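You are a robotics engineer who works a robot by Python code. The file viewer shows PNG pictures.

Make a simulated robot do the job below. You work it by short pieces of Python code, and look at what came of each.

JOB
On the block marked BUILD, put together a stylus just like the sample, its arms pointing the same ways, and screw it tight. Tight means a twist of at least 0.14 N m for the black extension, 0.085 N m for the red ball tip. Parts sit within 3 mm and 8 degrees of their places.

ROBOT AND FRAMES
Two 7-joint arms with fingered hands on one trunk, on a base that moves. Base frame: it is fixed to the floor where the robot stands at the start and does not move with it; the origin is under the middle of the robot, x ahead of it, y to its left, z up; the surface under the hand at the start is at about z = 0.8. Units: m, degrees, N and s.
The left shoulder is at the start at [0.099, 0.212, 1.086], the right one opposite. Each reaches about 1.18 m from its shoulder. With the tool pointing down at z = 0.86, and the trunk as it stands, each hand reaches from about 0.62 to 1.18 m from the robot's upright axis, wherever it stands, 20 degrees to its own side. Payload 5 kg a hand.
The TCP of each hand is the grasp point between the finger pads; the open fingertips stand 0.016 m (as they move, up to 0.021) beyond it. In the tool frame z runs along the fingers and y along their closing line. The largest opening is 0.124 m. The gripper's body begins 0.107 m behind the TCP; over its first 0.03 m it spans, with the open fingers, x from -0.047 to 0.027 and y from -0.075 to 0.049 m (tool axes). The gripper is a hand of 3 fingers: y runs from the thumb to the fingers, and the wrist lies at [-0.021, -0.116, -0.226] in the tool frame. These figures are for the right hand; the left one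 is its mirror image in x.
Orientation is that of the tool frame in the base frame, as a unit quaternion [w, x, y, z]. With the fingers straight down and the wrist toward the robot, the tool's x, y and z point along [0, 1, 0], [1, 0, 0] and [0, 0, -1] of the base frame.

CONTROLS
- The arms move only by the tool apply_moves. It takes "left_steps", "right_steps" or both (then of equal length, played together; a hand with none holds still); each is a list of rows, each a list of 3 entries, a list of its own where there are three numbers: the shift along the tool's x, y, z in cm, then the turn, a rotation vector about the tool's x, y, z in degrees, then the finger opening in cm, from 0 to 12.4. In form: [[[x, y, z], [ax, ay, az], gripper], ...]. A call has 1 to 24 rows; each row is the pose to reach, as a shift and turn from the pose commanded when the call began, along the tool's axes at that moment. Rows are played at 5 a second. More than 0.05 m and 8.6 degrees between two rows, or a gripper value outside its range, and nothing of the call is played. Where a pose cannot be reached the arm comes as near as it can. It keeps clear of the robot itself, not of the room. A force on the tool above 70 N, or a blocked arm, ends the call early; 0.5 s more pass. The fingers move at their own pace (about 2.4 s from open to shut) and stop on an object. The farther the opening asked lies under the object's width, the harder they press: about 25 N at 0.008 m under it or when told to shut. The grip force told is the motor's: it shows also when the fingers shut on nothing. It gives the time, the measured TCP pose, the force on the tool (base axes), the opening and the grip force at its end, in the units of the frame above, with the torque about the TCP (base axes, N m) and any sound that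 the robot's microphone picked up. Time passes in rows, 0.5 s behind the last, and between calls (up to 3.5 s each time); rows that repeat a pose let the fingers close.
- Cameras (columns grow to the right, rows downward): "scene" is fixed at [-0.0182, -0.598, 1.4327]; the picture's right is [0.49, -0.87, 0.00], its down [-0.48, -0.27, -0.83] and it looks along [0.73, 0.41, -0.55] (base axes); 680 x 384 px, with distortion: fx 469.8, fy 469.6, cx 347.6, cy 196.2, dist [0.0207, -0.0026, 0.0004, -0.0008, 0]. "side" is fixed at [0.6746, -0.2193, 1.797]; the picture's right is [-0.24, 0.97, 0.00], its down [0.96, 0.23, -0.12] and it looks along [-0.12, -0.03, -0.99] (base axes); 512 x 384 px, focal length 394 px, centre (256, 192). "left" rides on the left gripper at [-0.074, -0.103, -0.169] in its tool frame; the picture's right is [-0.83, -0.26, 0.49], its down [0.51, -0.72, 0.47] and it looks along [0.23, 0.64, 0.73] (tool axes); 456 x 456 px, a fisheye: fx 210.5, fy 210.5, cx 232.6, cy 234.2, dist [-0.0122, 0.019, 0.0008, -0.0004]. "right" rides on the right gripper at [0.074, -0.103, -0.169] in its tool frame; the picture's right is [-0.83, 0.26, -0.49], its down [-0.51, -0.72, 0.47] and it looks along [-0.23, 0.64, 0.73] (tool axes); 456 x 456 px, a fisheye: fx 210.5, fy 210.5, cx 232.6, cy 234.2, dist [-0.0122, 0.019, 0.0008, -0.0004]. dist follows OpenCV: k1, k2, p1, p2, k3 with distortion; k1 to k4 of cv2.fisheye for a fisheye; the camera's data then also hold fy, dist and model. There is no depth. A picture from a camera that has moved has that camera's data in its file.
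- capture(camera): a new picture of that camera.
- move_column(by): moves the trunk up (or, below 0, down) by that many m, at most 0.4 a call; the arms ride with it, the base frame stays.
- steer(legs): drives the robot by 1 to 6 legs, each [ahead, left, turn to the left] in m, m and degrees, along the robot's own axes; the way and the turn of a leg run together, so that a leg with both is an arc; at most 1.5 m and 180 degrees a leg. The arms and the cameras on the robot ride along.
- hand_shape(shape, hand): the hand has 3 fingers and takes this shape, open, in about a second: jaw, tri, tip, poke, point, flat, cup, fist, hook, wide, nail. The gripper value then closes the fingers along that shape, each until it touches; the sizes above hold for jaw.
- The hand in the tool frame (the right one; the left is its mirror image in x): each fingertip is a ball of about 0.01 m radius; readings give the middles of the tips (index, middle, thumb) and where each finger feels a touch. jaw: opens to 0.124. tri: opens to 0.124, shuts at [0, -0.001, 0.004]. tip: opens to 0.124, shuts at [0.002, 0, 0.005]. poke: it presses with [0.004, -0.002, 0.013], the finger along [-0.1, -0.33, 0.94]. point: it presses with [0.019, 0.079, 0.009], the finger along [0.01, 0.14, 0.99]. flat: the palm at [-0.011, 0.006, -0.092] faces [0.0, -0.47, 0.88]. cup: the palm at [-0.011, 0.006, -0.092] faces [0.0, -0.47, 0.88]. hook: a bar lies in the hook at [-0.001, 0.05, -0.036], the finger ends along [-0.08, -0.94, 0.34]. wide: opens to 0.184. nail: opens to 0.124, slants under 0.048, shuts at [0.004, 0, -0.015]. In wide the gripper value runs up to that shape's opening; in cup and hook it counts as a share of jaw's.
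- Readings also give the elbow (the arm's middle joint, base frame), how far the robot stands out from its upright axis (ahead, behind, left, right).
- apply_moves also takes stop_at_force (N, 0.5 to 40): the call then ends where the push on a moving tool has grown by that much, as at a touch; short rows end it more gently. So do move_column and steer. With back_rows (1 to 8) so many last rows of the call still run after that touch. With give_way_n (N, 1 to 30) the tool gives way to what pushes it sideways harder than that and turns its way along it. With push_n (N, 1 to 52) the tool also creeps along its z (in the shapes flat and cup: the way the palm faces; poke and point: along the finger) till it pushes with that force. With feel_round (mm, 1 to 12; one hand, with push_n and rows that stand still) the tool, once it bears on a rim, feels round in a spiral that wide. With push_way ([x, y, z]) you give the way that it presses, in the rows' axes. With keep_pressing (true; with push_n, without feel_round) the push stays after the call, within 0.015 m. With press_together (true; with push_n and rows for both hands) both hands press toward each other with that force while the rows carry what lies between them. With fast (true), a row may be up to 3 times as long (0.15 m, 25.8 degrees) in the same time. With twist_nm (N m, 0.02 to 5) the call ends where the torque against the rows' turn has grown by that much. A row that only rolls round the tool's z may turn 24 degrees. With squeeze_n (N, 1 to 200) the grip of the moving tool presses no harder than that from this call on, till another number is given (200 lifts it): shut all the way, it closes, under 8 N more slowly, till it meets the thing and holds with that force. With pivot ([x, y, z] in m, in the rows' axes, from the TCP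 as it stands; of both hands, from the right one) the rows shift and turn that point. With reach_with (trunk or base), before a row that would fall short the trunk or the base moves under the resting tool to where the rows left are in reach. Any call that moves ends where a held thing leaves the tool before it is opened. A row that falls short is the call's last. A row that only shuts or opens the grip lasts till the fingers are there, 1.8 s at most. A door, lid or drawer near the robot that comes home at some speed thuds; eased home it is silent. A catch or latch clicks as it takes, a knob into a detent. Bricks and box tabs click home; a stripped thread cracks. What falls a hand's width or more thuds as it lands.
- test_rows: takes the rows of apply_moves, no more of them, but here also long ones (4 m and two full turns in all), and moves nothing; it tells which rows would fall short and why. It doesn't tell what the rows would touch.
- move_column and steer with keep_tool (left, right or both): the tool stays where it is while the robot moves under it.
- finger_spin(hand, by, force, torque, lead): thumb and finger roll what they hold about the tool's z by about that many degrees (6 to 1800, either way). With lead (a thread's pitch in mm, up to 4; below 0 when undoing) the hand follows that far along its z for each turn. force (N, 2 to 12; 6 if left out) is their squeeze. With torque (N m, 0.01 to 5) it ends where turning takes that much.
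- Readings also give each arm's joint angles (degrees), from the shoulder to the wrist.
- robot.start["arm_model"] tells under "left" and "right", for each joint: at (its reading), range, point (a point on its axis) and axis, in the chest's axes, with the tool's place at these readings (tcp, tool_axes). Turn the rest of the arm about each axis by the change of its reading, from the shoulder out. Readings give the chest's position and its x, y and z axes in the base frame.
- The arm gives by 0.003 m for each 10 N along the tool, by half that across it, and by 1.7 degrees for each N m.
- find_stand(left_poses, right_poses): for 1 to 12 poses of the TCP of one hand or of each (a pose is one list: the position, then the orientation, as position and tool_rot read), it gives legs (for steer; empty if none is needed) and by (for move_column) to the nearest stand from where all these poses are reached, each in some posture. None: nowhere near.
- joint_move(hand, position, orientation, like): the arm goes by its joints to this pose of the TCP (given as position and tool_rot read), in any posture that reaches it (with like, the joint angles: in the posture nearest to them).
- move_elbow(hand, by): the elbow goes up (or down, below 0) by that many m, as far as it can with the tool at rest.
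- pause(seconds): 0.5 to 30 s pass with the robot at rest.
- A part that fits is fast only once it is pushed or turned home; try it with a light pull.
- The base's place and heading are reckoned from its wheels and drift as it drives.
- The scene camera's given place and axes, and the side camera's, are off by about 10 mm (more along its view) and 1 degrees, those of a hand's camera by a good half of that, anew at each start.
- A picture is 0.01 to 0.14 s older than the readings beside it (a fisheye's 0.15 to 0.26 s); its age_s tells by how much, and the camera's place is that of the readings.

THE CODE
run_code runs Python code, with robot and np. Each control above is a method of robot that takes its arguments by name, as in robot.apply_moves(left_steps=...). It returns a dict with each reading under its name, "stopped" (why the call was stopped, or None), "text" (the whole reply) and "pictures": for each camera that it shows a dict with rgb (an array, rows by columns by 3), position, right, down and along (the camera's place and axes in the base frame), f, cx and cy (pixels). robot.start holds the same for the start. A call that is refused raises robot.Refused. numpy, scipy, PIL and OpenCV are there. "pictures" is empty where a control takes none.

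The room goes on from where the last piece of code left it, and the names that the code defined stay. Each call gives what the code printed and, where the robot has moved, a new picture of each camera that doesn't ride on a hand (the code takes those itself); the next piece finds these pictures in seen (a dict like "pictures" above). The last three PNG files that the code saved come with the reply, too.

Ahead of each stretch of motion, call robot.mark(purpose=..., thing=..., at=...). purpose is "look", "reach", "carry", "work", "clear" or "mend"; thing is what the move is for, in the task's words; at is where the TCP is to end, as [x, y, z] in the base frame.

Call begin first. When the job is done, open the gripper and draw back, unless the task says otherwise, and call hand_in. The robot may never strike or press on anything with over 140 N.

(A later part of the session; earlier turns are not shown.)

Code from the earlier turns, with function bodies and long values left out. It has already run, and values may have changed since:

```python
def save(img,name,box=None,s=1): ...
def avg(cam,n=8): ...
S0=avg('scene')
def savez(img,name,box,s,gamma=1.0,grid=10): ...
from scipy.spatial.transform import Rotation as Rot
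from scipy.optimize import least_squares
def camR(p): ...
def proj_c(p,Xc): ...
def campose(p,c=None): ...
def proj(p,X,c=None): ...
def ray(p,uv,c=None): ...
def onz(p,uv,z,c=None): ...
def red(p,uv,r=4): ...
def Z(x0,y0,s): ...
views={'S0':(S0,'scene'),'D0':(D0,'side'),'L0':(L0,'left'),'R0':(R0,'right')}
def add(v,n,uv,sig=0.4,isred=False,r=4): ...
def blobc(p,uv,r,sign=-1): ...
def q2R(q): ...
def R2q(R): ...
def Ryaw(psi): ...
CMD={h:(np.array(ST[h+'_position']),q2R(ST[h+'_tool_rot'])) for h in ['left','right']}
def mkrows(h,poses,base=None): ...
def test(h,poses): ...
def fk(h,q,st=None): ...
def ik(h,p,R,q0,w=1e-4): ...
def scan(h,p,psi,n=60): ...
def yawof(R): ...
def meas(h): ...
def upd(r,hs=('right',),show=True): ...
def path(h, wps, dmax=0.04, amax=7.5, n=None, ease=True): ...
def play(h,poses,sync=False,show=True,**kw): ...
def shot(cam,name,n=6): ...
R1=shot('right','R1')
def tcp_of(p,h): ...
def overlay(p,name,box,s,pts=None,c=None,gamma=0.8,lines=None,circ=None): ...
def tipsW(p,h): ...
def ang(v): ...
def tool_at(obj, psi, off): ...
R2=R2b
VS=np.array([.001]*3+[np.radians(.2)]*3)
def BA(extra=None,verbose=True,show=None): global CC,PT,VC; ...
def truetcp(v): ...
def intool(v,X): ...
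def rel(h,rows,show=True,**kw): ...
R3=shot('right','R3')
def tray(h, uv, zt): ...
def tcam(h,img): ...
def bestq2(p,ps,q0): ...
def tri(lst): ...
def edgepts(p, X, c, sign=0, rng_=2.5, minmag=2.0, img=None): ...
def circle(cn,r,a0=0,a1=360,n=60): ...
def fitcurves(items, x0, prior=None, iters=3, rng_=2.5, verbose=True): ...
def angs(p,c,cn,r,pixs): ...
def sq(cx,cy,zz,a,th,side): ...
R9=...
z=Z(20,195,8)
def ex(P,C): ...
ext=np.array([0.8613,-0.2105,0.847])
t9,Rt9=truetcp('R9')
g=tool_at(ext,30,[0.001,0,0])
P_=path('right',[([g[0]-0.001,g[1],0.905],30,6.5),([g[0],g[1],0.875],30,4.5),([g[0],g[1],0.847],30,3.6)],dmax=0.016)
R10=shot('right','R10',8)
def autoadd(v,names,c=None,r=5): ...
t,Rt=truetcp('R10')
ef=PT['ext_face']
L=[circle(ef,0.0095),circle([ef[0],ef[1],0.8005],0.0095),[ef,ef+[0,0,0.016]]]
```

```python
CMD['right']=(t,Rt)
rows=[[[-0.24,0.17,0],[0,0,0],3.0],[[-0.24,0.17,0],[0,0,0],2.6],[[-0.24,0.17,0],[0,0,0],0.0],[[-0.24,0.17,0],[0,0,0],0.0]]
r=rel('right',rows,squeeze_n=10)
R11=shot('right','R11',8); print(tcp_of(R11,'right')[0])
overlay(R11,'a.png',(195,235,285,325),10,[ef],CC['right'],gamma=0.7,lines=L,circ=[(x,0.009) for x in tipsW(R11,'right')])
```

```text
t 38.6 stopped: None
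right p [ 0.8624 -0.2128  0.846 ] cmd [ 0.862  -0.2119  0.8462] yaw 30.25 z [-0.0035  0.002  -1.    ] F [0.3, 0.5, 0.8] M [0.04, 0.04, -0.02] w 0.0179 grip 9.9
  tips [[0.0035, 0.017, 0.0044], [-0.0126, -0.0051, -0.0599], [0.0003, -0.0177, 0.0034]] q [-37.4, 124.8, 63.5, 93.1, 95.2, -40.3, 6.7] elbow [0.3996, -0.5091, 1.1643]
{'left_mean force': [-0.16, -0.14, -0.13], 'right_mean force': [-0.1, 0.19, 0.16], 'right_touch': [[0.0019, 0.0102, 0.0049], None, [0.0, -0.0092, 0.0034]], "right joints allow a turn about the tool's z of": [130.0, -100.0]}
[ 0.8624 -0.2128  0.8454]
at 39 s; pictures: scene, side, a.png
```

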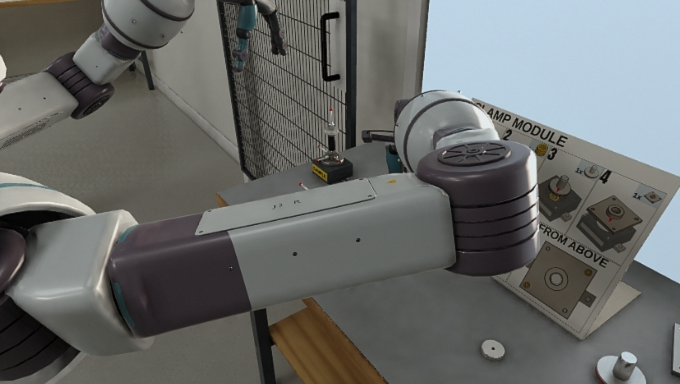

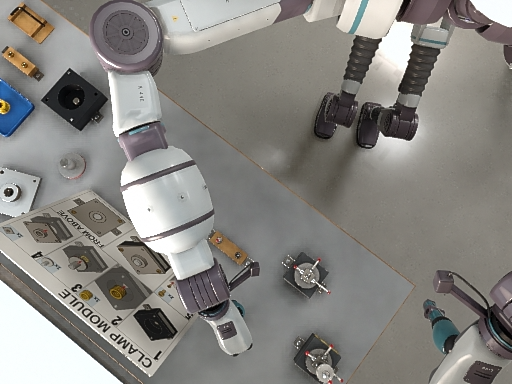

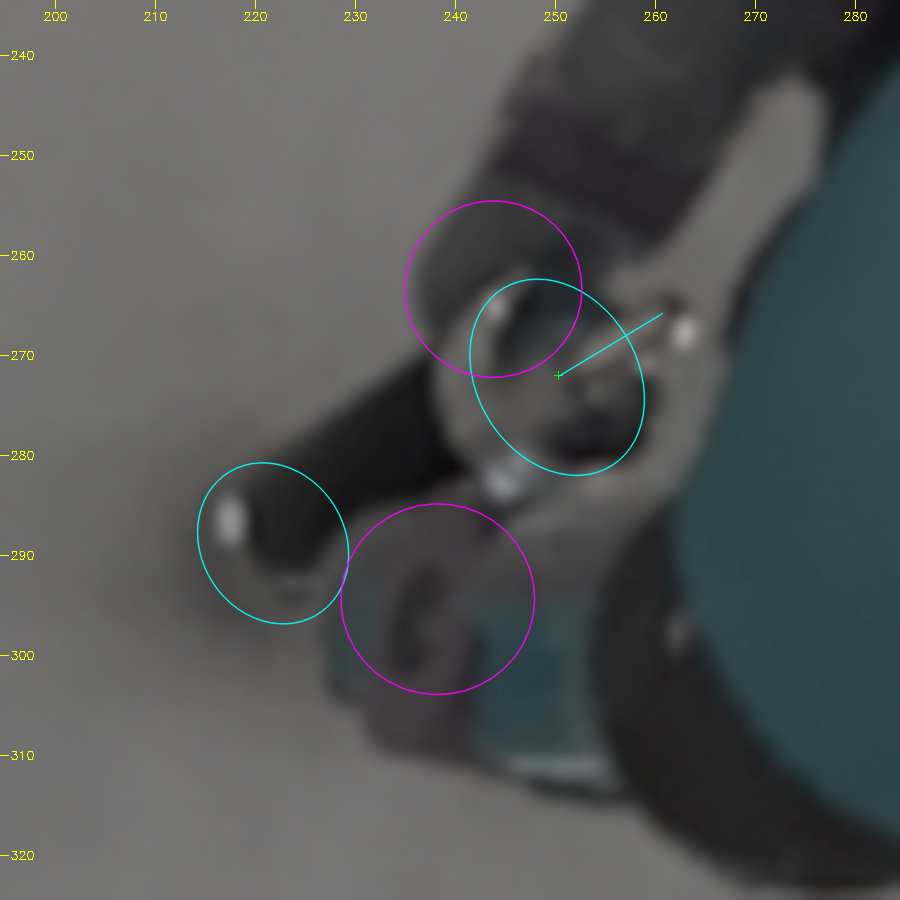

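```python
stud=np.array([0.7231,-0.0757,0.862])
g=tool_at(stud,30,[0.001,0.0005,0])
robot.mark(purpose='carry',thing='black extension',at=[float(g[0]),float(g[1]),0.912])
CMD['right']=(np.array([0.8623,-0.2126,0.8458]),Rot.from_matrix([Rt,meas('right')[1]]).mean().as_matrix())
P_=path('right',[([0.862,-0.2122,0.872],30,0),([0.835,-0.186,0.925],30,0),([0.765,-0.117,0.945],30,0),([g[0],g[1],0.928],30,0)],dmax=0.022)
P_.append(P_[-1]); print(len(P_))
r=test('right',P_)
if 'every row is in reach' in r['text']:
    r=play('right',P_)
    R12=shot('right','R12',10); print(tcp_of(R12,'right')[0])
    overlay(R12,'a.png',(180,235,285,330),9,PT.values(),CC['right'],gamma=0.7)
    overlay(R12,'b.png',(0,0,456,456),2,PT.values(),CC['right'])
```

```text
14
every row is in reach
right fingertips at the last pose, as now bent (base frame): [[0.737, -0.065, 0.924], [0.726, -0.089, 0.989], [0.708, -0.085, 0.926]]
t 41.7 stopped: None
right p [ 0.7233 -0.0761  0.9293] cmd [ 0.7232 -0.0768  0.928 ] yaw 30.15 z [-0.0047 -0.0042 -1.    ] F [-0.3, -0.9, 0.2] M [0.02, -0.02, -0.01] w 0.0172 grip 9.5
  tips [[0.0035, 0.017, 0.0044], [-0.0128, -0.0029, -0.0703], [0.0003, -0.0177, 0.0034]] q [-25.5, 125.0, 63.1, 118.6, 80.8, -49.2, 38.5] elbow [0.3785, -0.5051, 1.2242]
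{'right_touch': [[0.0019, 0.0105, 0.0043], None, [0.001, -0.0089, 0.0027]], "right joints allow a turn about the tool's z of": [110.0, -150.0]}
[ 0.7237 -0.0759  0.9286]
at 42 s; pictures: scene, side, a.png, b.png
```

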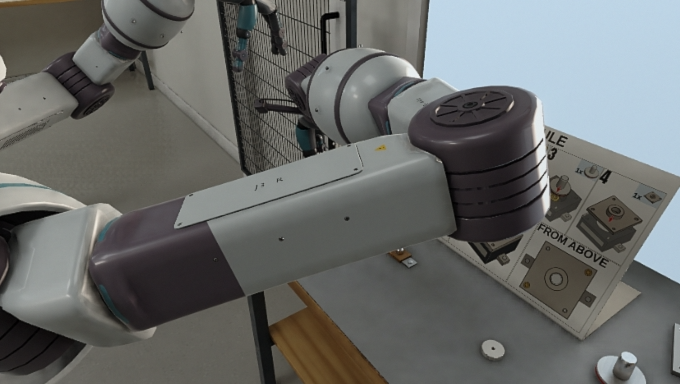

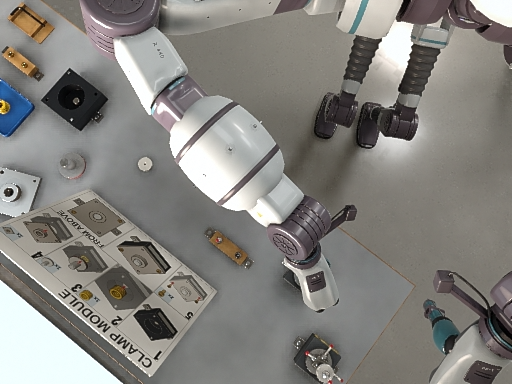

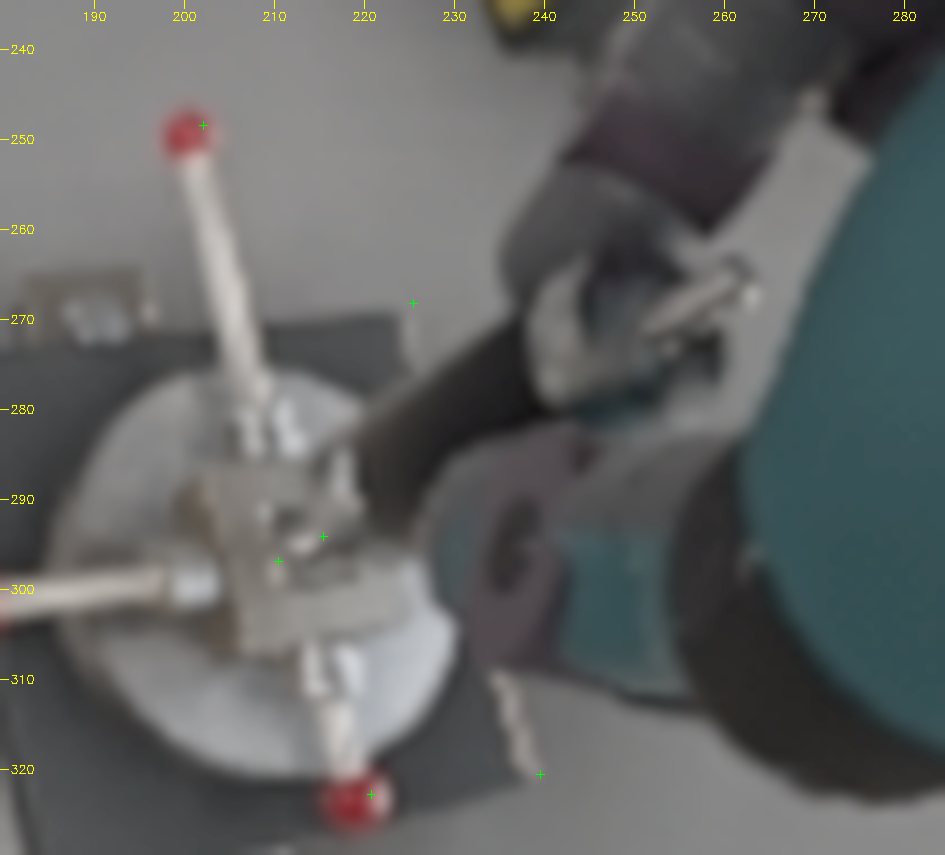

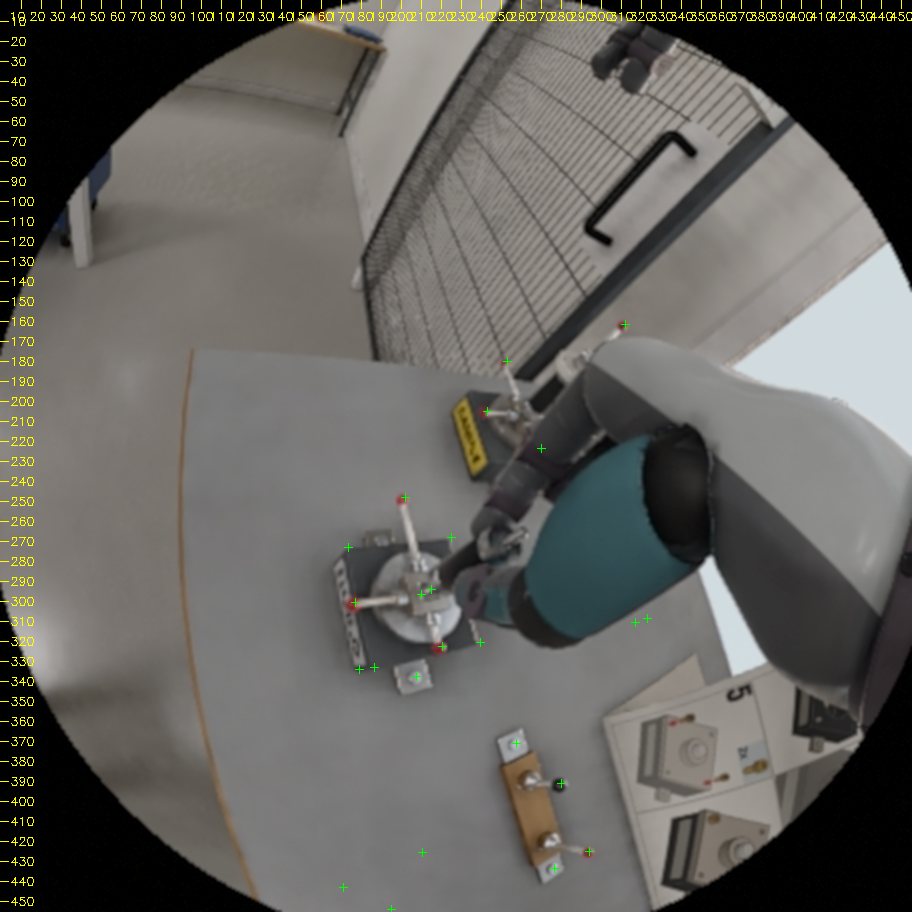

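```python
autoadd('R12',['sa_top','sa_m','sa_l','tipball'],r=4); autoadd('R12',['bu_s','bu_m','bu_l'],r=6)
add('R12','b_back',Z(180,235,9)(401,313),0.6)
BA(ex,show='bu')
t,Rt=truetcp('R12'); print(t,yawof(Rt),Rt[:,2])
print('stud in tool',intool('R12',PT['bu_h']),intool('R12',PT['bu_h']+[0,0,0.007]))
def cylsil(cam,A,B,r,side,t0,t1,n=10):
    A=np.array(A);B=np.array(B);a=(B-A)/np.linalg.norm(B-A); v=cam-A; v=v-a*(v@a); d=np.linalg.norm(v); v/=d; w=np.cross(a,v)
    off=r*(v*r/d+side*w*np.sqrt(1-(r/d)**2)); tt=np.linspace(t0,t1,n)[:,None]; return A+(B-A)*tt+off
def circ_ax(A,B,t,r,a0=0,a1=360,n=40):
    A=np.array(A);B=np.array(B);a=(B-A)/np.linalg.norm(B-A); e1=np.array([1,0,0.])-a*a[0];e1/=np.linalg.norm(e1);e2=np.cross(a,e1)*np.sign(a[2])
    th=np.radians(np.linspace(a0,a1,n)); return A+(B-A)*t+r*(np.outer(np.cos(th),e1)+np.outer(np.sin(th),e2))
camt=campose(tcam('right',R12['rgb']),CC['right'])[1]
def extlines(A,B): return [circ_ax(A,B,0,.0095),circ_ax(A,B,0.14,.009,-150,40),circ_ax(A,B,0.86,.009,-150,40),circ_ax(A,B,1,.0095,-150,40),cylsil(camt,A,B,.009,1,0,1),cylsil(camt,A,B,.009,-1,0,1),circ_ax(A,B,-0.27,.0025)]
A0,B0=np.array([-0.0009,0.0014,-0.0122]),np.array([-0.0011,0.0014,0.0457])
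A1,B1=np.array([0.0002,0.0011,-0.0127]),np.array([0.0018,0.0002,0.0452])
for R_,nm,A,B in [(R10,'a.png',A0,B0),(R11,'b.png',A1,B1),(R12,'c.png',A1,B1)]:
    overlay(tcam('right',R_['rgb']),nm,(205,255,275,305),14,[],CC['right'],gamma=0.6,lines=extlines(A,B))
```

```text
scene [-1.3458 -4.5944  5.3864] [ 0.5585 -0.8199 -0.1549] sd [3.6 2.9 2.7]
side [  5.3838   5.2043 -10.3032] [0.6834 0.1842 0.27  ] sd [4.9 4.9 2.5]
left [ 7.1178 -1.3561 -0.3882] [ 0.0939  0.2085 -0.0986] sd [2.1 2.1 2. ]
right [-5.379   0.5401  8.3273] [-0.1754 -0.3182 -0.1854] sd [0.7 0.6 0.8]
  L0 [ 0.34 -0.08 -0.02] [ 0.02  0.04 -0.02]
  R0 [ 0.31  0.47 -0.71] [-0.07 -0.06 -0.1 ]
  R1 [-0.31  0.08 -0.36] [-0.41  0.01 -0.1 ]
  R2 [1.33 0.05 0.99] [ 0.08  0.05 -0.08]
  R3 [-1.19  0.18  0.65] [-0.09 -0.21  0.04]
  R5 [ 0.36 -1.17 -0.89] [0.16 0.01 0.04]
  R6 [-0.58  0.89  0.39] [-0.07 -0.12 -0.06]
  R7 [-0.23  0.08  0.16] [ 0.04 -0.03  0.01]
  R9 [-1.25 -0.36  0.19] [0.07 0.03 0.07]
  R10 [-0.27 -0.35 -0.05] [ 0.05 -0.04  0.04]
  R12 [ 0.86 -0.22  0.09] [0.15 0.19 0.09]
bu_h [ 0.7229 -0.0758  0.862 ] [0.8 0.8 1. ]
bu_l [ 0.7489 -0.0179  0.8561] [0.7 0.8 1. ]
bu_m [ 0.6799 -0.0569  0.8562] [0.6 0.7 1. ]
bu_s [ 0.7082 -0.1084  0.856 ] [0.6 0.6 1. ]
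resid D0 tipball [ 0.8089 -0.0299]
resid R0 tipball [ 1.0675 -0.3907]
resid R3 st_s [ 0.23   -0.6499]
[ 0.725  -0.0761  0.9295] 30.103014526111803 [-0.0016 -0.0032 -1.    ]
stud in tool [ 0.0014 -0.0015  0.0675] [ 0.0014 -0.0015  0.0605]
at 42 s; pictures: a.png, b.png, c.png
```

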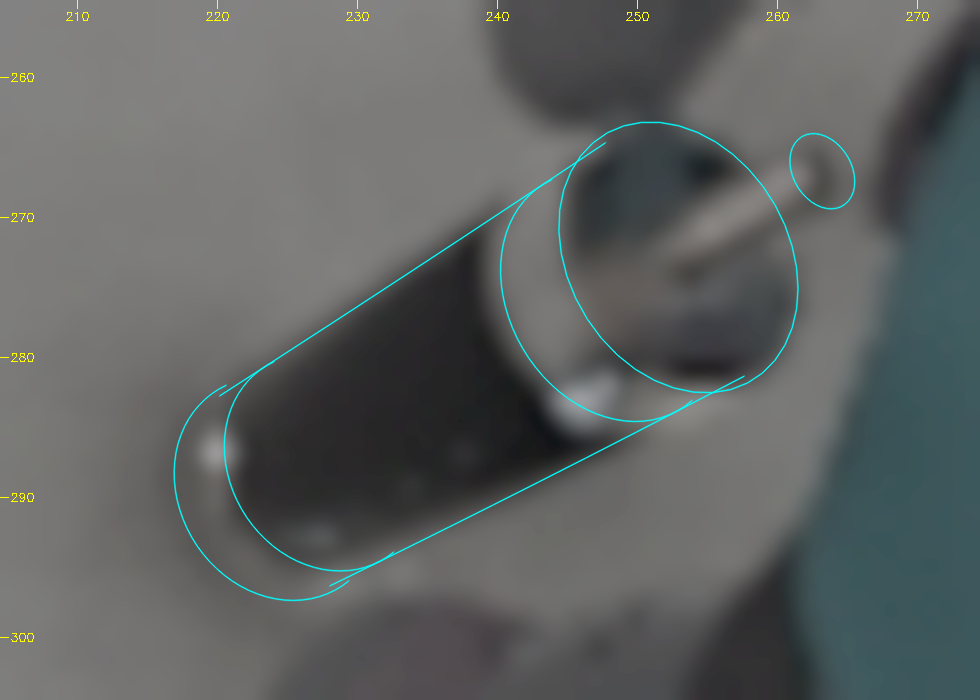

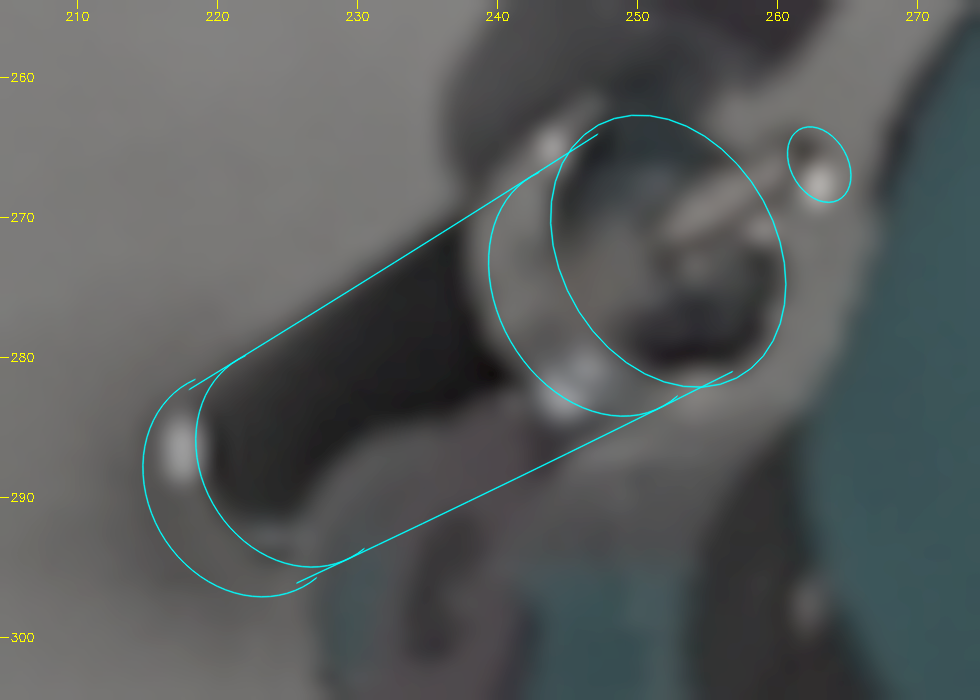

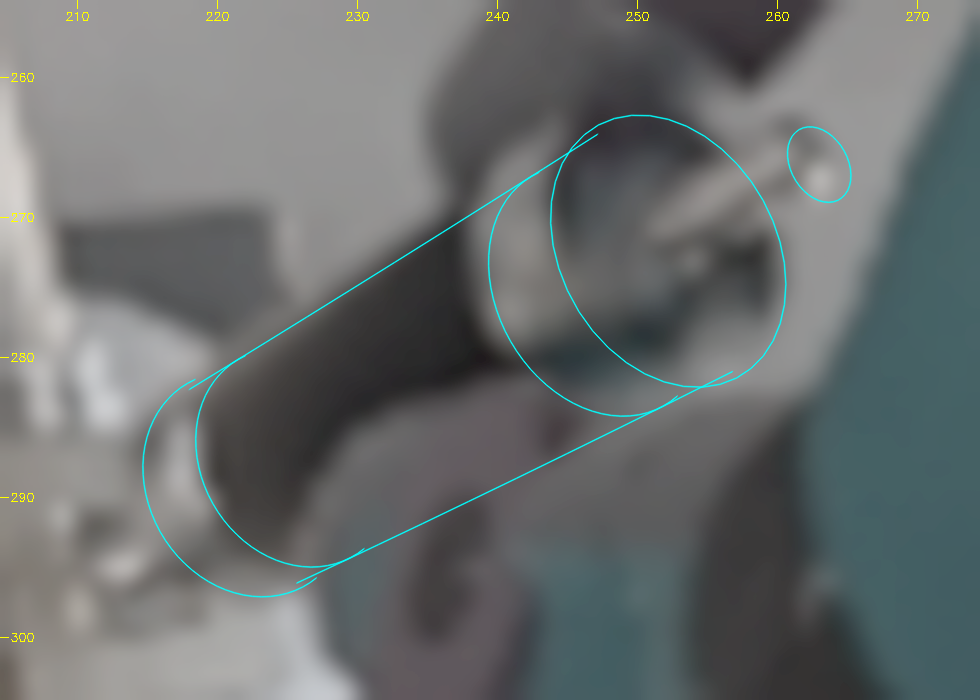

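```python
sx=np.array([0.7230,-0.0757,0])
L=[circle(sx+[0,0,zz],0.0025) for zz in (0.862,0.866,0.870)]
L2=[sq(sx[0],sx[1],0.862,a,np.radians(155.8),None) for a in (0.01,0.025)]
overlay(R10,'a.png',(18,185,62,228),20,[],VC['R10'],gamma=0.6,lines=L[2:]+L2)
overlay(R1,'b.png',(172,138,200,162),30,[sx+[0,0,zz] for zz in (0.85,0.86,0.87)],VC['R1'],gamma=0.6)
overlay(R2,'c.png',(206,116,234,140),30,[sx+[0,0,zz] for zz in (0.85,0.86,0.87)],VC['R2'],gamma=0.6)
```

```text
at 42 s; pictures: a.png, b.png, c.png
```

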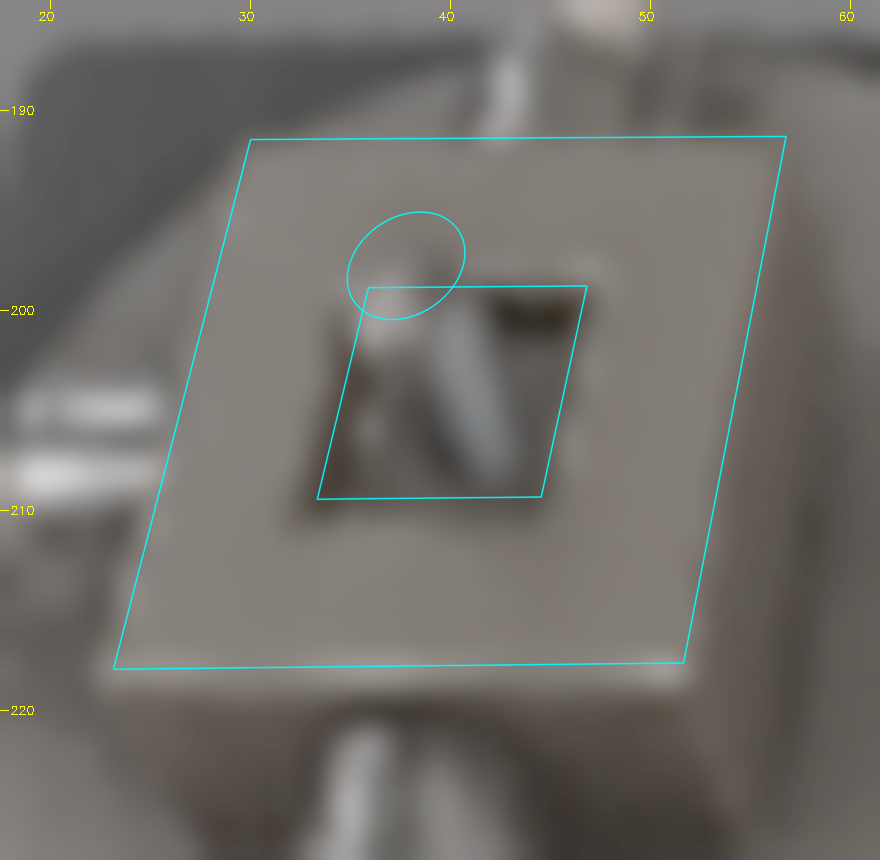

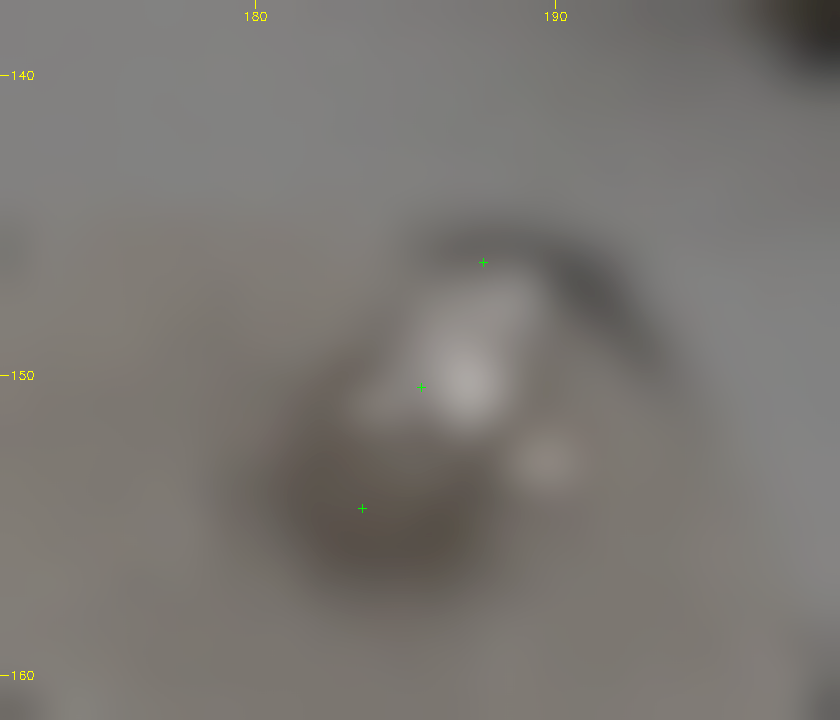

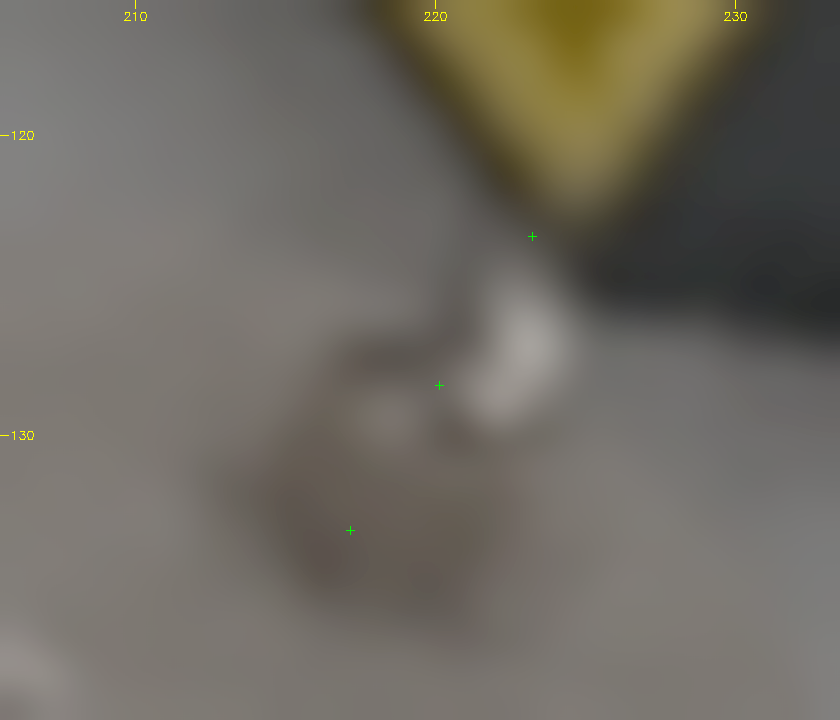

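```python
def align_rows(Rt,A,B,S,dzs,grip=0,frac=1.0,lead=2):
    # A,B: top and bottom of the held part, S: a point on the stud axis, all in the tool frame
    dn=Rt.T@np.array([0,0,-1.]); a=(B-A)/np.linalg.norm(B-A); rv=np.cross(a,dn)*frac; Q=Rot.from_rotvec(rv).as_matrix()
    S0_=S+dn*((B-S)@dn); sh=S0_-Q@B; print('rot',np.degrees(rv),'shift mm',sh*1000)
    return [[list(map(float,(sh*min(1,i/lead)+dn*dz)*100)),list(map(float,np.degrees(rv)*min(1,i/lead))),grip] for i,dz in enumerate(dzs,1)]
stud=np.array([0.7231,-0.0762,0.862])
A1,B1=np.array([0.0003,0.0016,-0.0127]),np.array([0.0018,0.0003,0.0452])
CMD['right']=(t,Rt)
rows=align_rows(Rt,A1,B1,intool('R12',stud),[0.003,0.007,0.010,0.012,0.0135,0.015,0.0165,0.018,0.0195,0.021,0.0225,0.024])
r=rel('right',rows,stop_at_force=2)
R13=shot('right','R13',10); print(tcp_of(R13,'right')[0])
overlay(tcam('right',R13['rgb']),'a.png',(195,250,275,320),12,[],CC['right'],gamma=0.7,lines=extlines(A1,B1))
```

```text
rot [-1.4578 -1.3687  0.007 ] shift mm [ 0.2762 -3.0019 -0.0007]
t 43.8 stopped: stopped in row 8 (right hand): the force on the tool changed by as much as was asked; the commanded pose now lies on the row's line, as far along as the tool got
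right p [ 0.7218 -0.0786  0.9138] cmd [ 0.7218 -0.0786  0.9138] yaw 30.02 z [ 0.0342 -0.0128 -0.9993] F [1.5, -1.3, 0.6] M [0.03, -0.01, -0.03] w 0.0175 grip 10.2
  tips [[0.0035, 0.017, 0.0044], [-0.0128, -0.0029, -0.0703], [0.0003, -0.0164, 0.0039]] q [-26.2, 124.3, 61.9, 120.5, 75.1, -47.7, 41.6] elbow [0.3745, -0.5098, 1.2196]
{'right_touch': [[0.0014, 0.0114, 0.0051], None, [0.001, -0.0086, 0.003]], "right joints allow a turn about the tool's z of": [110.0, -150.0], 'stopped in row 8 (right hand)': "the force on the tool changed by as much as was asked; the commanded pose now lies on the row's line, as far along as the tool got"}
[ 0.7213 -0.0789  0.9134]
at 44 s; pictures: scene, side, a.png
```

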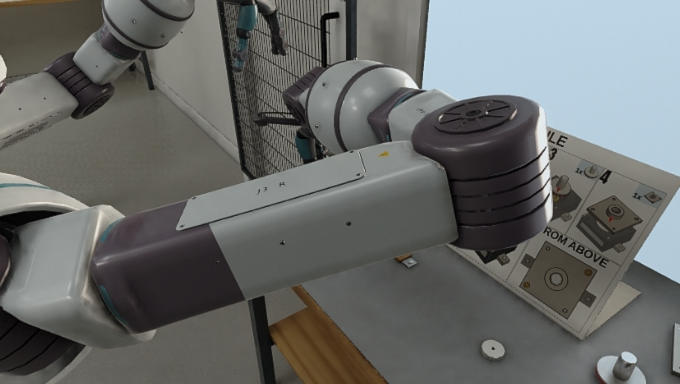

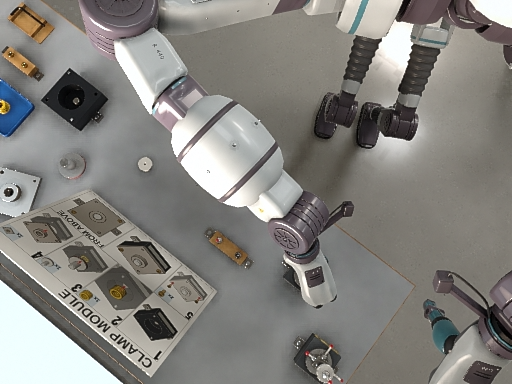

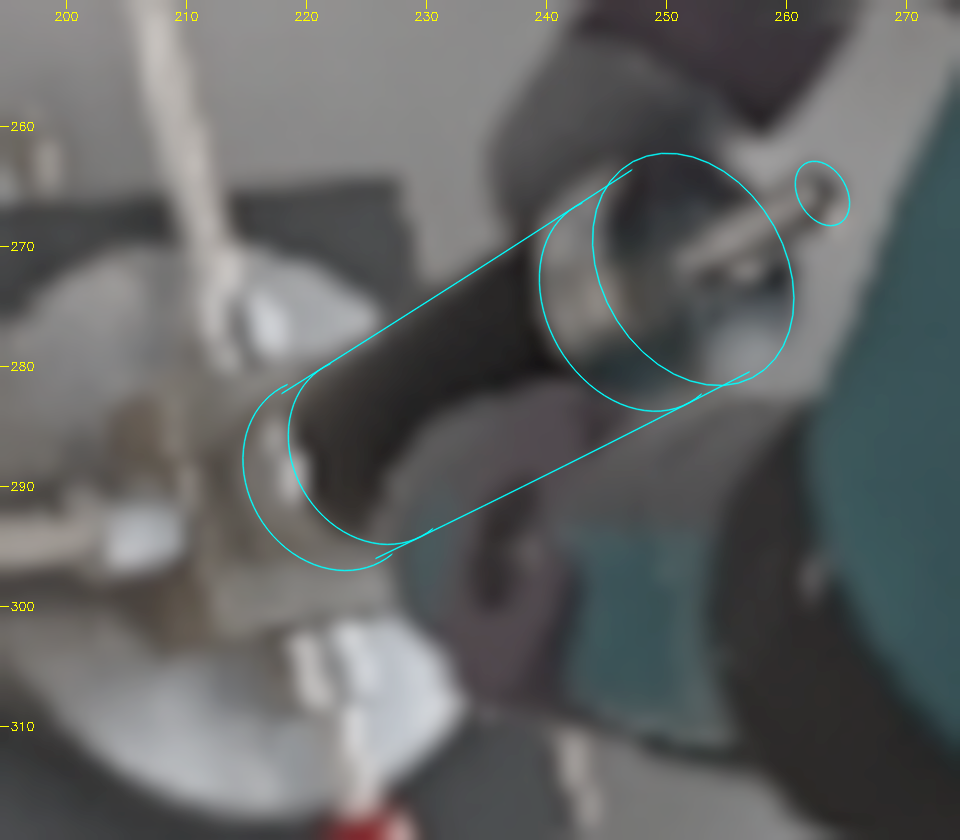

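```python
autoadd('R13',['sa_top','sa_m','sa_l','tipball'],r=4); autoadd('R13',['bu_s','bu_m','bu_l'],r=6)
BA(ex,verbose=False)
t,Rt=truetcp('R13'); print(t,yawof(Rt),Rt[:,2])
print('stud in tool',intool('R13',stud),intool('R13',stud+[0,0,0.006]),intool('R13',stud+[0,0,0.064]), PT['bu_h'])
Lc=capture=robot.capture(camera='left')['pictures']['left']
LL=shot('left','L13',10)
u=proj(LL,stud+[0,0,0.02],CC['left'])[0]; print(u)
x0,y0=int(u[0])-30,int(u[1])-30
overlay(LL,'a.png',(x0,y0,min(456,x0+60),y0+60),14,[stud,stud+[0,0,0.064]],CC['left'],gamma=0.7)
```

```text
resid D0 tipball [ 0.8069 -0.0359]
resid R0 tipball [ 1.0689 -0.3937]
resid R3 st_s [ 0.2308 -0.639 ]
[ 0.7219 -0.0779  0.913 ] 30.177504698006715 [ 0.0341 -0.0093 -0.9994]
stud in tool [0.0022 0.0006 0.051 ] [0.002  0.0008 0.045 ] [ 0.0005  0.0022 -0.013 ] [ 0.7228 -0.076   0.8622]
[375.3776 298.7699]
at 44 s; pictures: a.png
```

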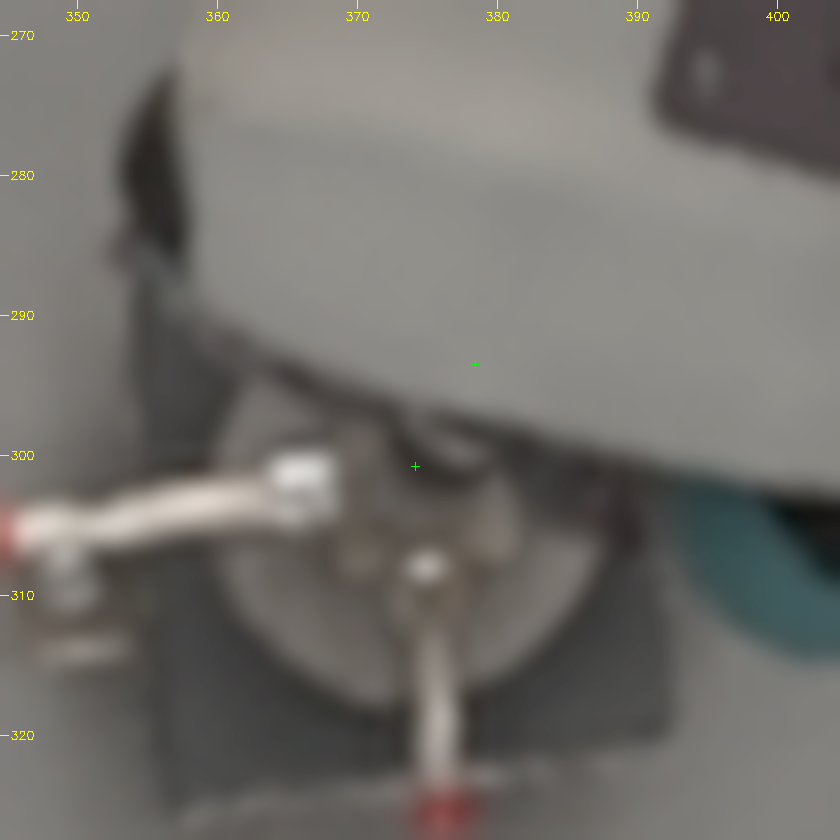

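```python
robot.mark(purpose='work',thing='black extension',at=[0.722,-0.078,0.907])
dn=[float(v) for v in Rt.T@np.array([0,0,-1.])]
r=rel('right',[[[0,0,0],[0,0,0],0]]*4,push_n=5,feel_round=2,push_way=dn)
print(r['text'].split('clock')[0]); print(r['text'].split('chest axes')[1])
R14=shot('right','R14',10); print(tcp_of(R14,'right')[0])
overlay(tcam('right',R14['rgb']),'a.png',(195,250,275,320),12,[],CC['right'],gamma=0.7,lines=extlines(A1,B1))
```

```text
t 60.7 stopped: None
right p [ 0.721  -0.0783  0.9118] cmd [ 0.721  -0.0783  0.9118] yaw 30.02 z [ 0.0352 -0.0111 -0.9993] F [0.8, 1.9, 4.8] M [0.02, -0.04, -0.03] w 0.0166 grip 10.1
  tips [[0.0035, 0.017, 0.0044], [-0.0128, -0.0029, -0.0703], [0.0017, -0.017, 0.0024]] q [-25.0, 124.7, 60.1, 120.5, 74.9, -46.6, 42.2] elbow [0.3752, -0.5077, 1.2216]
{'left_mean force': [-0.02, -0.01, -0.06], 'right_mean force': [0.48, 0.37, 3.67], 'right_touch': [[0.0012, 0.011, 0.0051], None, [0.0002, -0.0096, 0.0037]], "right joints allow a turn about the tool's z of": [110.0, -150.0], 'the right tool went since the first touch': [-0.0003, 0.0002, -0.0011]}

: [[0.8112, -0.0008, -0.5848], [0.0009, 1.0, 0.0], [0.5848, -0.0005, 0.8112]]
[ 0.7224 -0.0772  0.9107]
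at 61 s; pictures: scene, side, a.png
```

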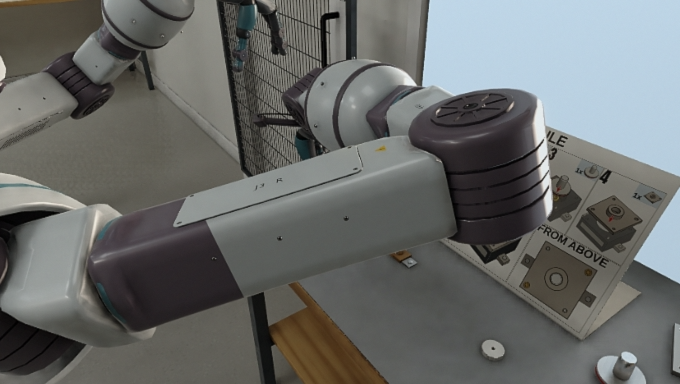

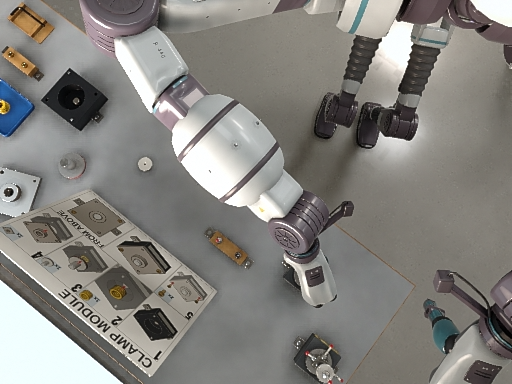

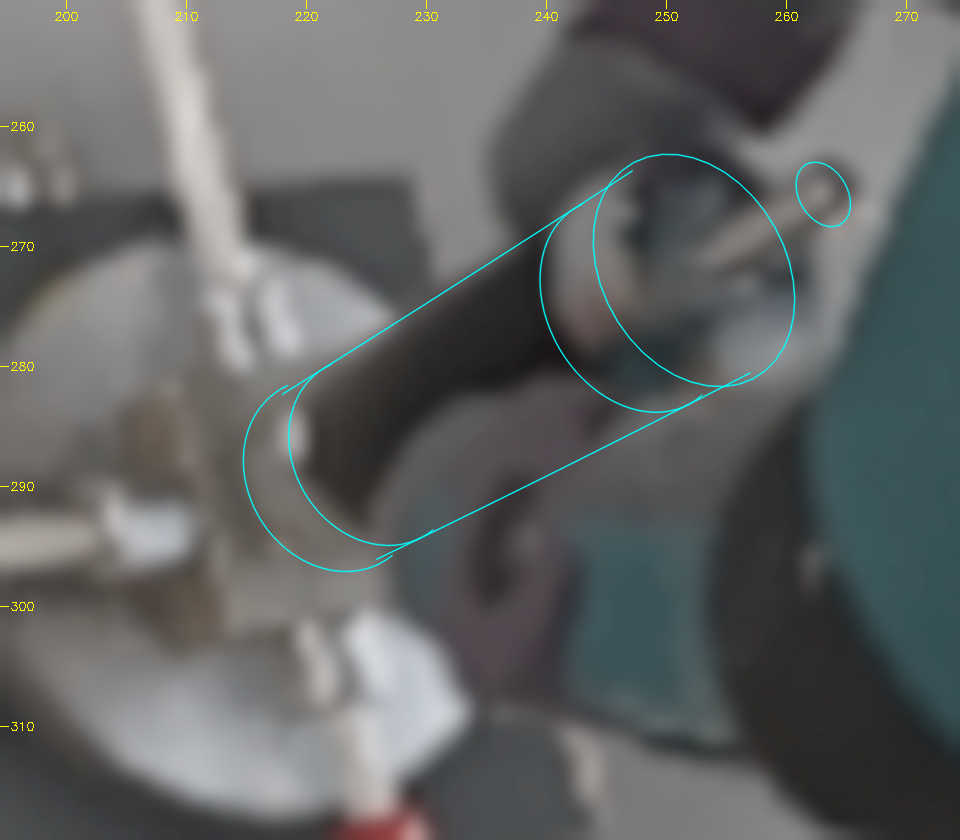

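```python
t14,Rt14=meas('right'); dn=Rt14.T@np.array([0,0,-1.])
piv=[0.0010,0.0012,0.004]
angles=list(np.linspace(-8,-80,10))+list(np.linspace(-72,8,11))
rows=[[[0,0,0],[float(v) for v in dn*a],0] for a in angles]
r=robot.test_rows(right_steps=rows); print(r['text'])
if 'every row is in reach' in r['text']:
    r=rel('right',rows,push_n=3,push_way=[float(v) for v in dn],pivot=piv)
    R15=shot('right','R15',10); print(tcp_of(R15,'right')[0])
    overlay(tcam('right',R15['rgb']),'a.png',(195,250,275,320),12,[],CC['right'],gamma=0.7,lines=extlines(A1,B1))
```

```text
every row is in reach
right fingertips at the last pose, as now bent (base frame): [[0.736, -0.069, 0.904], [0.721, -0.09, 0.98], [0.705, -0.084, 0.905]]
t 65.5 stopped: None
right p [ 0.7195 -0.0743  0.9096] cmd [ 0.7195 -0.0743  0.9096] yaw 22.44 z [ 0.0299 -0.0128 -0.9995] F [-1.6, 12.9, 2.2] M [0.07, -0.03, 0.02] w 0.0166 grip 10.4
  tips [[0.004, 0.0157, 0.0043], [-0.0128, -0.0029, -0.0703], [0.0001, -0.0161, 0.0033]] q [-17.6, 129.0, 50.9, 122.1, 70.6, -45.4, 56.8] elbow [0.3795, -0.4836, 1.2695]
{'right_touch': [[0.0009, 0.0093, 0.0042], None, [-0.0023, -0.0085, 0.0031]], "right joints allow a turn about the tool's z of": [100.0, -160.0]}
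[ 0.7209 -0.0735  0.9101]
at 65 s; pictures: scene, side, a.png
```

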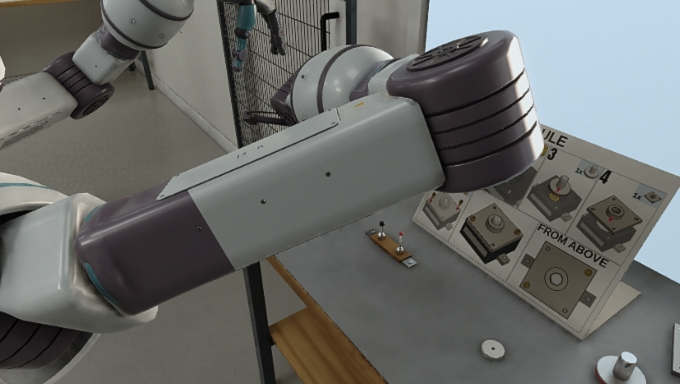

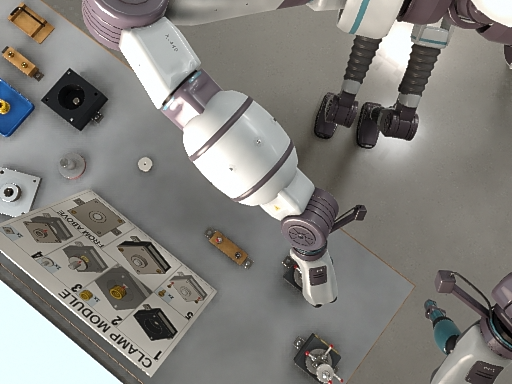

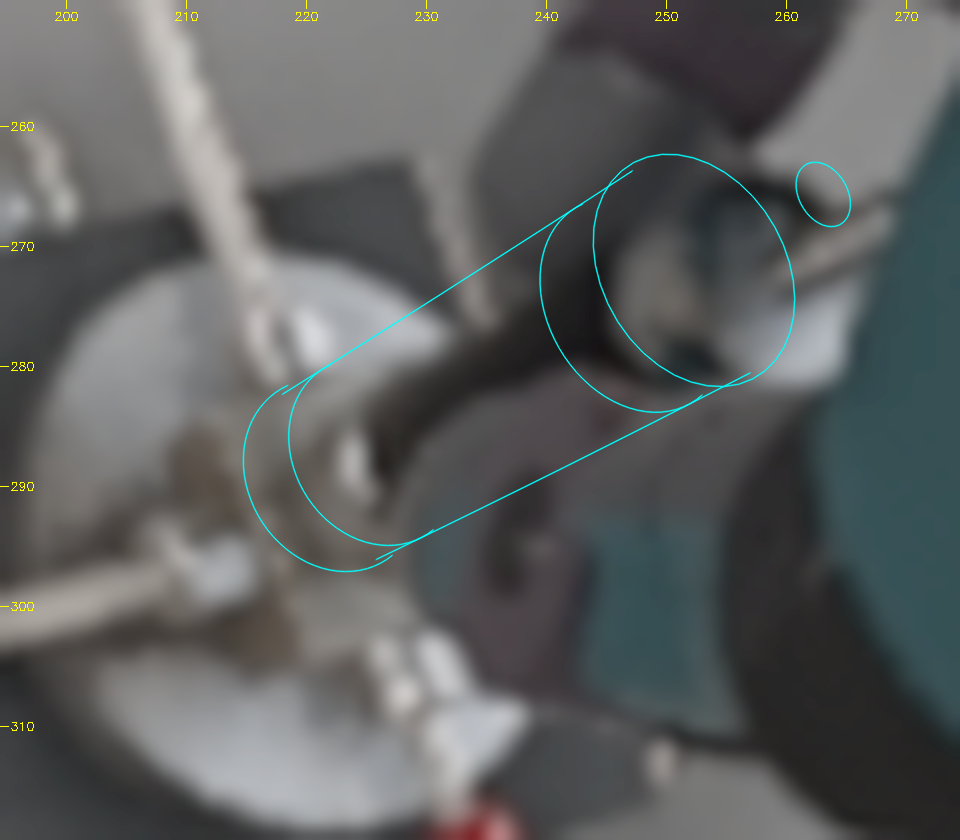

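```python
def quickpose(v,names_r):
    # pose of one hand view from the known red balls; keeps the earlier fit
    p,h=views[v]; U=[];X=[]
    for n,r in names_r:
        u=proj(p,PT[n],CC[h])[0]
        if not(8<u[0]<448 and 8<u[1]<448): continue
        u=red(p,red(p,u,r),r); U.append(u);X.append(PT[n])
    U=np.array(U);X=np.array(X)
    s=least_squares(lambda d:np.r_[((proj(p,X,CC[h]+d)-U)/0.3).ravel(),d/(VS*1.3)],np.zeros(6),x_scale=.001,loss='soft_l1',f_scale=1.5)
    VC[v]=CC[h]+s.x; print(v,'dpose',s.x[:3]*1000,np.degrees(s.x[3:]),'res',(proj(p,X,VC[v])-U).round(2).tolist())
    return truetcp(v)
BALLS=[('sa_top',4),('sa_m',4),('sa_l',4),('tipball',4),('bu_s',6),('bu_m',6),('bu_l',6)]
t,Rt=quickpose('R15',BALLS); print(t,yawof(Rt),Rt[:,2])
print(intool('R15',stud+[0,0,0.004]),intool('R15',stud+[0,0,0.043]),intool('R15',stud+[0,0,0.062]))
A,B=intool('R15',stud+[0,0,0.062]),intool('R15',stud+[0,0,0.004])
overlay(tcam('right',R15['rgb']),'a.png',(195,250,275,320),12,[],CC['right'],gamma=0.7,lines=extlines(A,B))
```

```text
R15 dpose [-0.1151  1.6206 -0.8358] [ 0.3692 -0.5225 -0.393 ] res [[0.04, 0.02], [-0.08, -0.13], [-0.13, -0.18], [-0.0, -0.1], [-0.26, 0.12], [0.24, 0.23], [0.08, -0.04]]
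[ 0.7195 -0.0726  0.9094] 23.146706182822424 [ 0.0279 -0.0122 -0.9995]
[-0.0037  0.001   0.0436] [-0.0046  0.0018  0.0046] [-0.005   0.0022 -0.0144]
at 65 s; pictures: a.png
```

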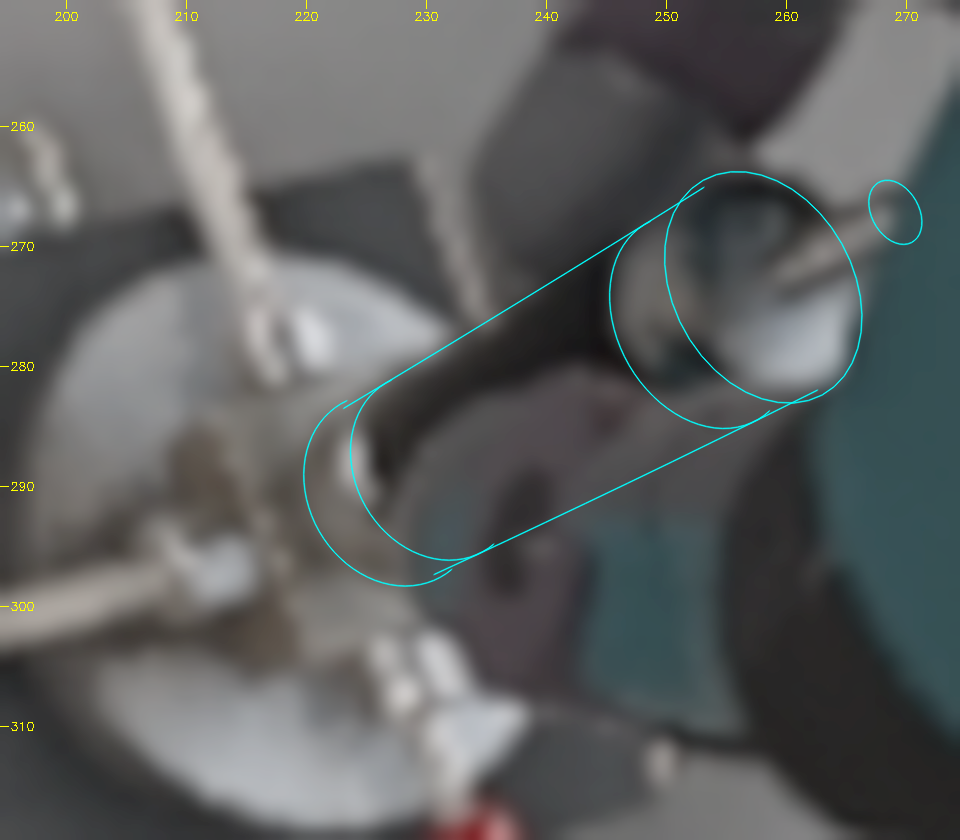

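```python
dn=meas('right')[1].T@np.array([0,0,-1.]); rv=np.degrees(np.cross([0,0,1.],dn)); print(rv)
rows=[[[0,0,0],[0,0,0],2.6],[[-0.05,0.1,0],[float(v) for v in rv*0.6],2.6],[[-0.08,0.15,0],[float(v) for v in rv],2.6],[[-0.08,0.15,0],[float(v) for v in rv],2.6]]
r=rel('right',rows,pivot=[0,0,0.004]); CMD['right']=meas('right')
R16=shot('right','R16',10)
t,Rt=quickpose('R16',BALLS); print(t,yawof(Rt),Rt[:,2])
print(intool('R16',stud+[0,0,0.004]),intool('R16',stud+[0,0,0.043]),intool('R16',stud+[0,0,0.062]))
A,B=intool('R16',stud+[0,0,0.062]),intool('R16',stud+[0,0,0.004])
overlay(tcam('right',R16['rgb']),'a.png',(195,250,275,320),12,[],CC['right'],gamma=0.7,lines=extlines(A,B))
```

```text
[ 1.3051  1.3325 -0.    ]
t 68.6 stopped: None
right p [ 0.7237 -0.0772  0.9086] cmd [ 0.7212 -0.0745  0.9097] yaw 21.86 z [-0.0011 -0.0017 -1.    ] F [0.3, 0.1, 0.8] M [-0.02, 0.0, 0.0] w 0.0258 grip 0.1
  tips [[0.0015, 0.0231, 0.0059], [-0.0124, -0.0041, -0.0562], [0.0003, -0.0232, 0.0027]] q [-17.6, 129.2, 50.7, 120.7, 73.8, -45.0, 54.8] elbow [0.381, -0.4847, 1.2678]
{"right joints allow a turn about the tool's z of": [100.0, -160.0]}
R16 dpose [-0.5576  1.896  -0.5061] [ 0.0855 -0.0027  0.0325] res [[0.13, -0.01], [0.31, 0.02], [0.04, 0.01], [0.06, -0.35], [-0.12, 0.0], [-0.18, 0.21], [-0.15, 0.03]]
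[ 0.7222 -0.0776  0.9085] 22.11557179463884 [ 0.0022 -0.0019 -1.    ]
[0.001  0.0013 0.0425] [0.0009 0.0014 0.0035] [ 0.0009  0.0014 -0.0155]
at 69 s; pictures: scene, side, a.png
```

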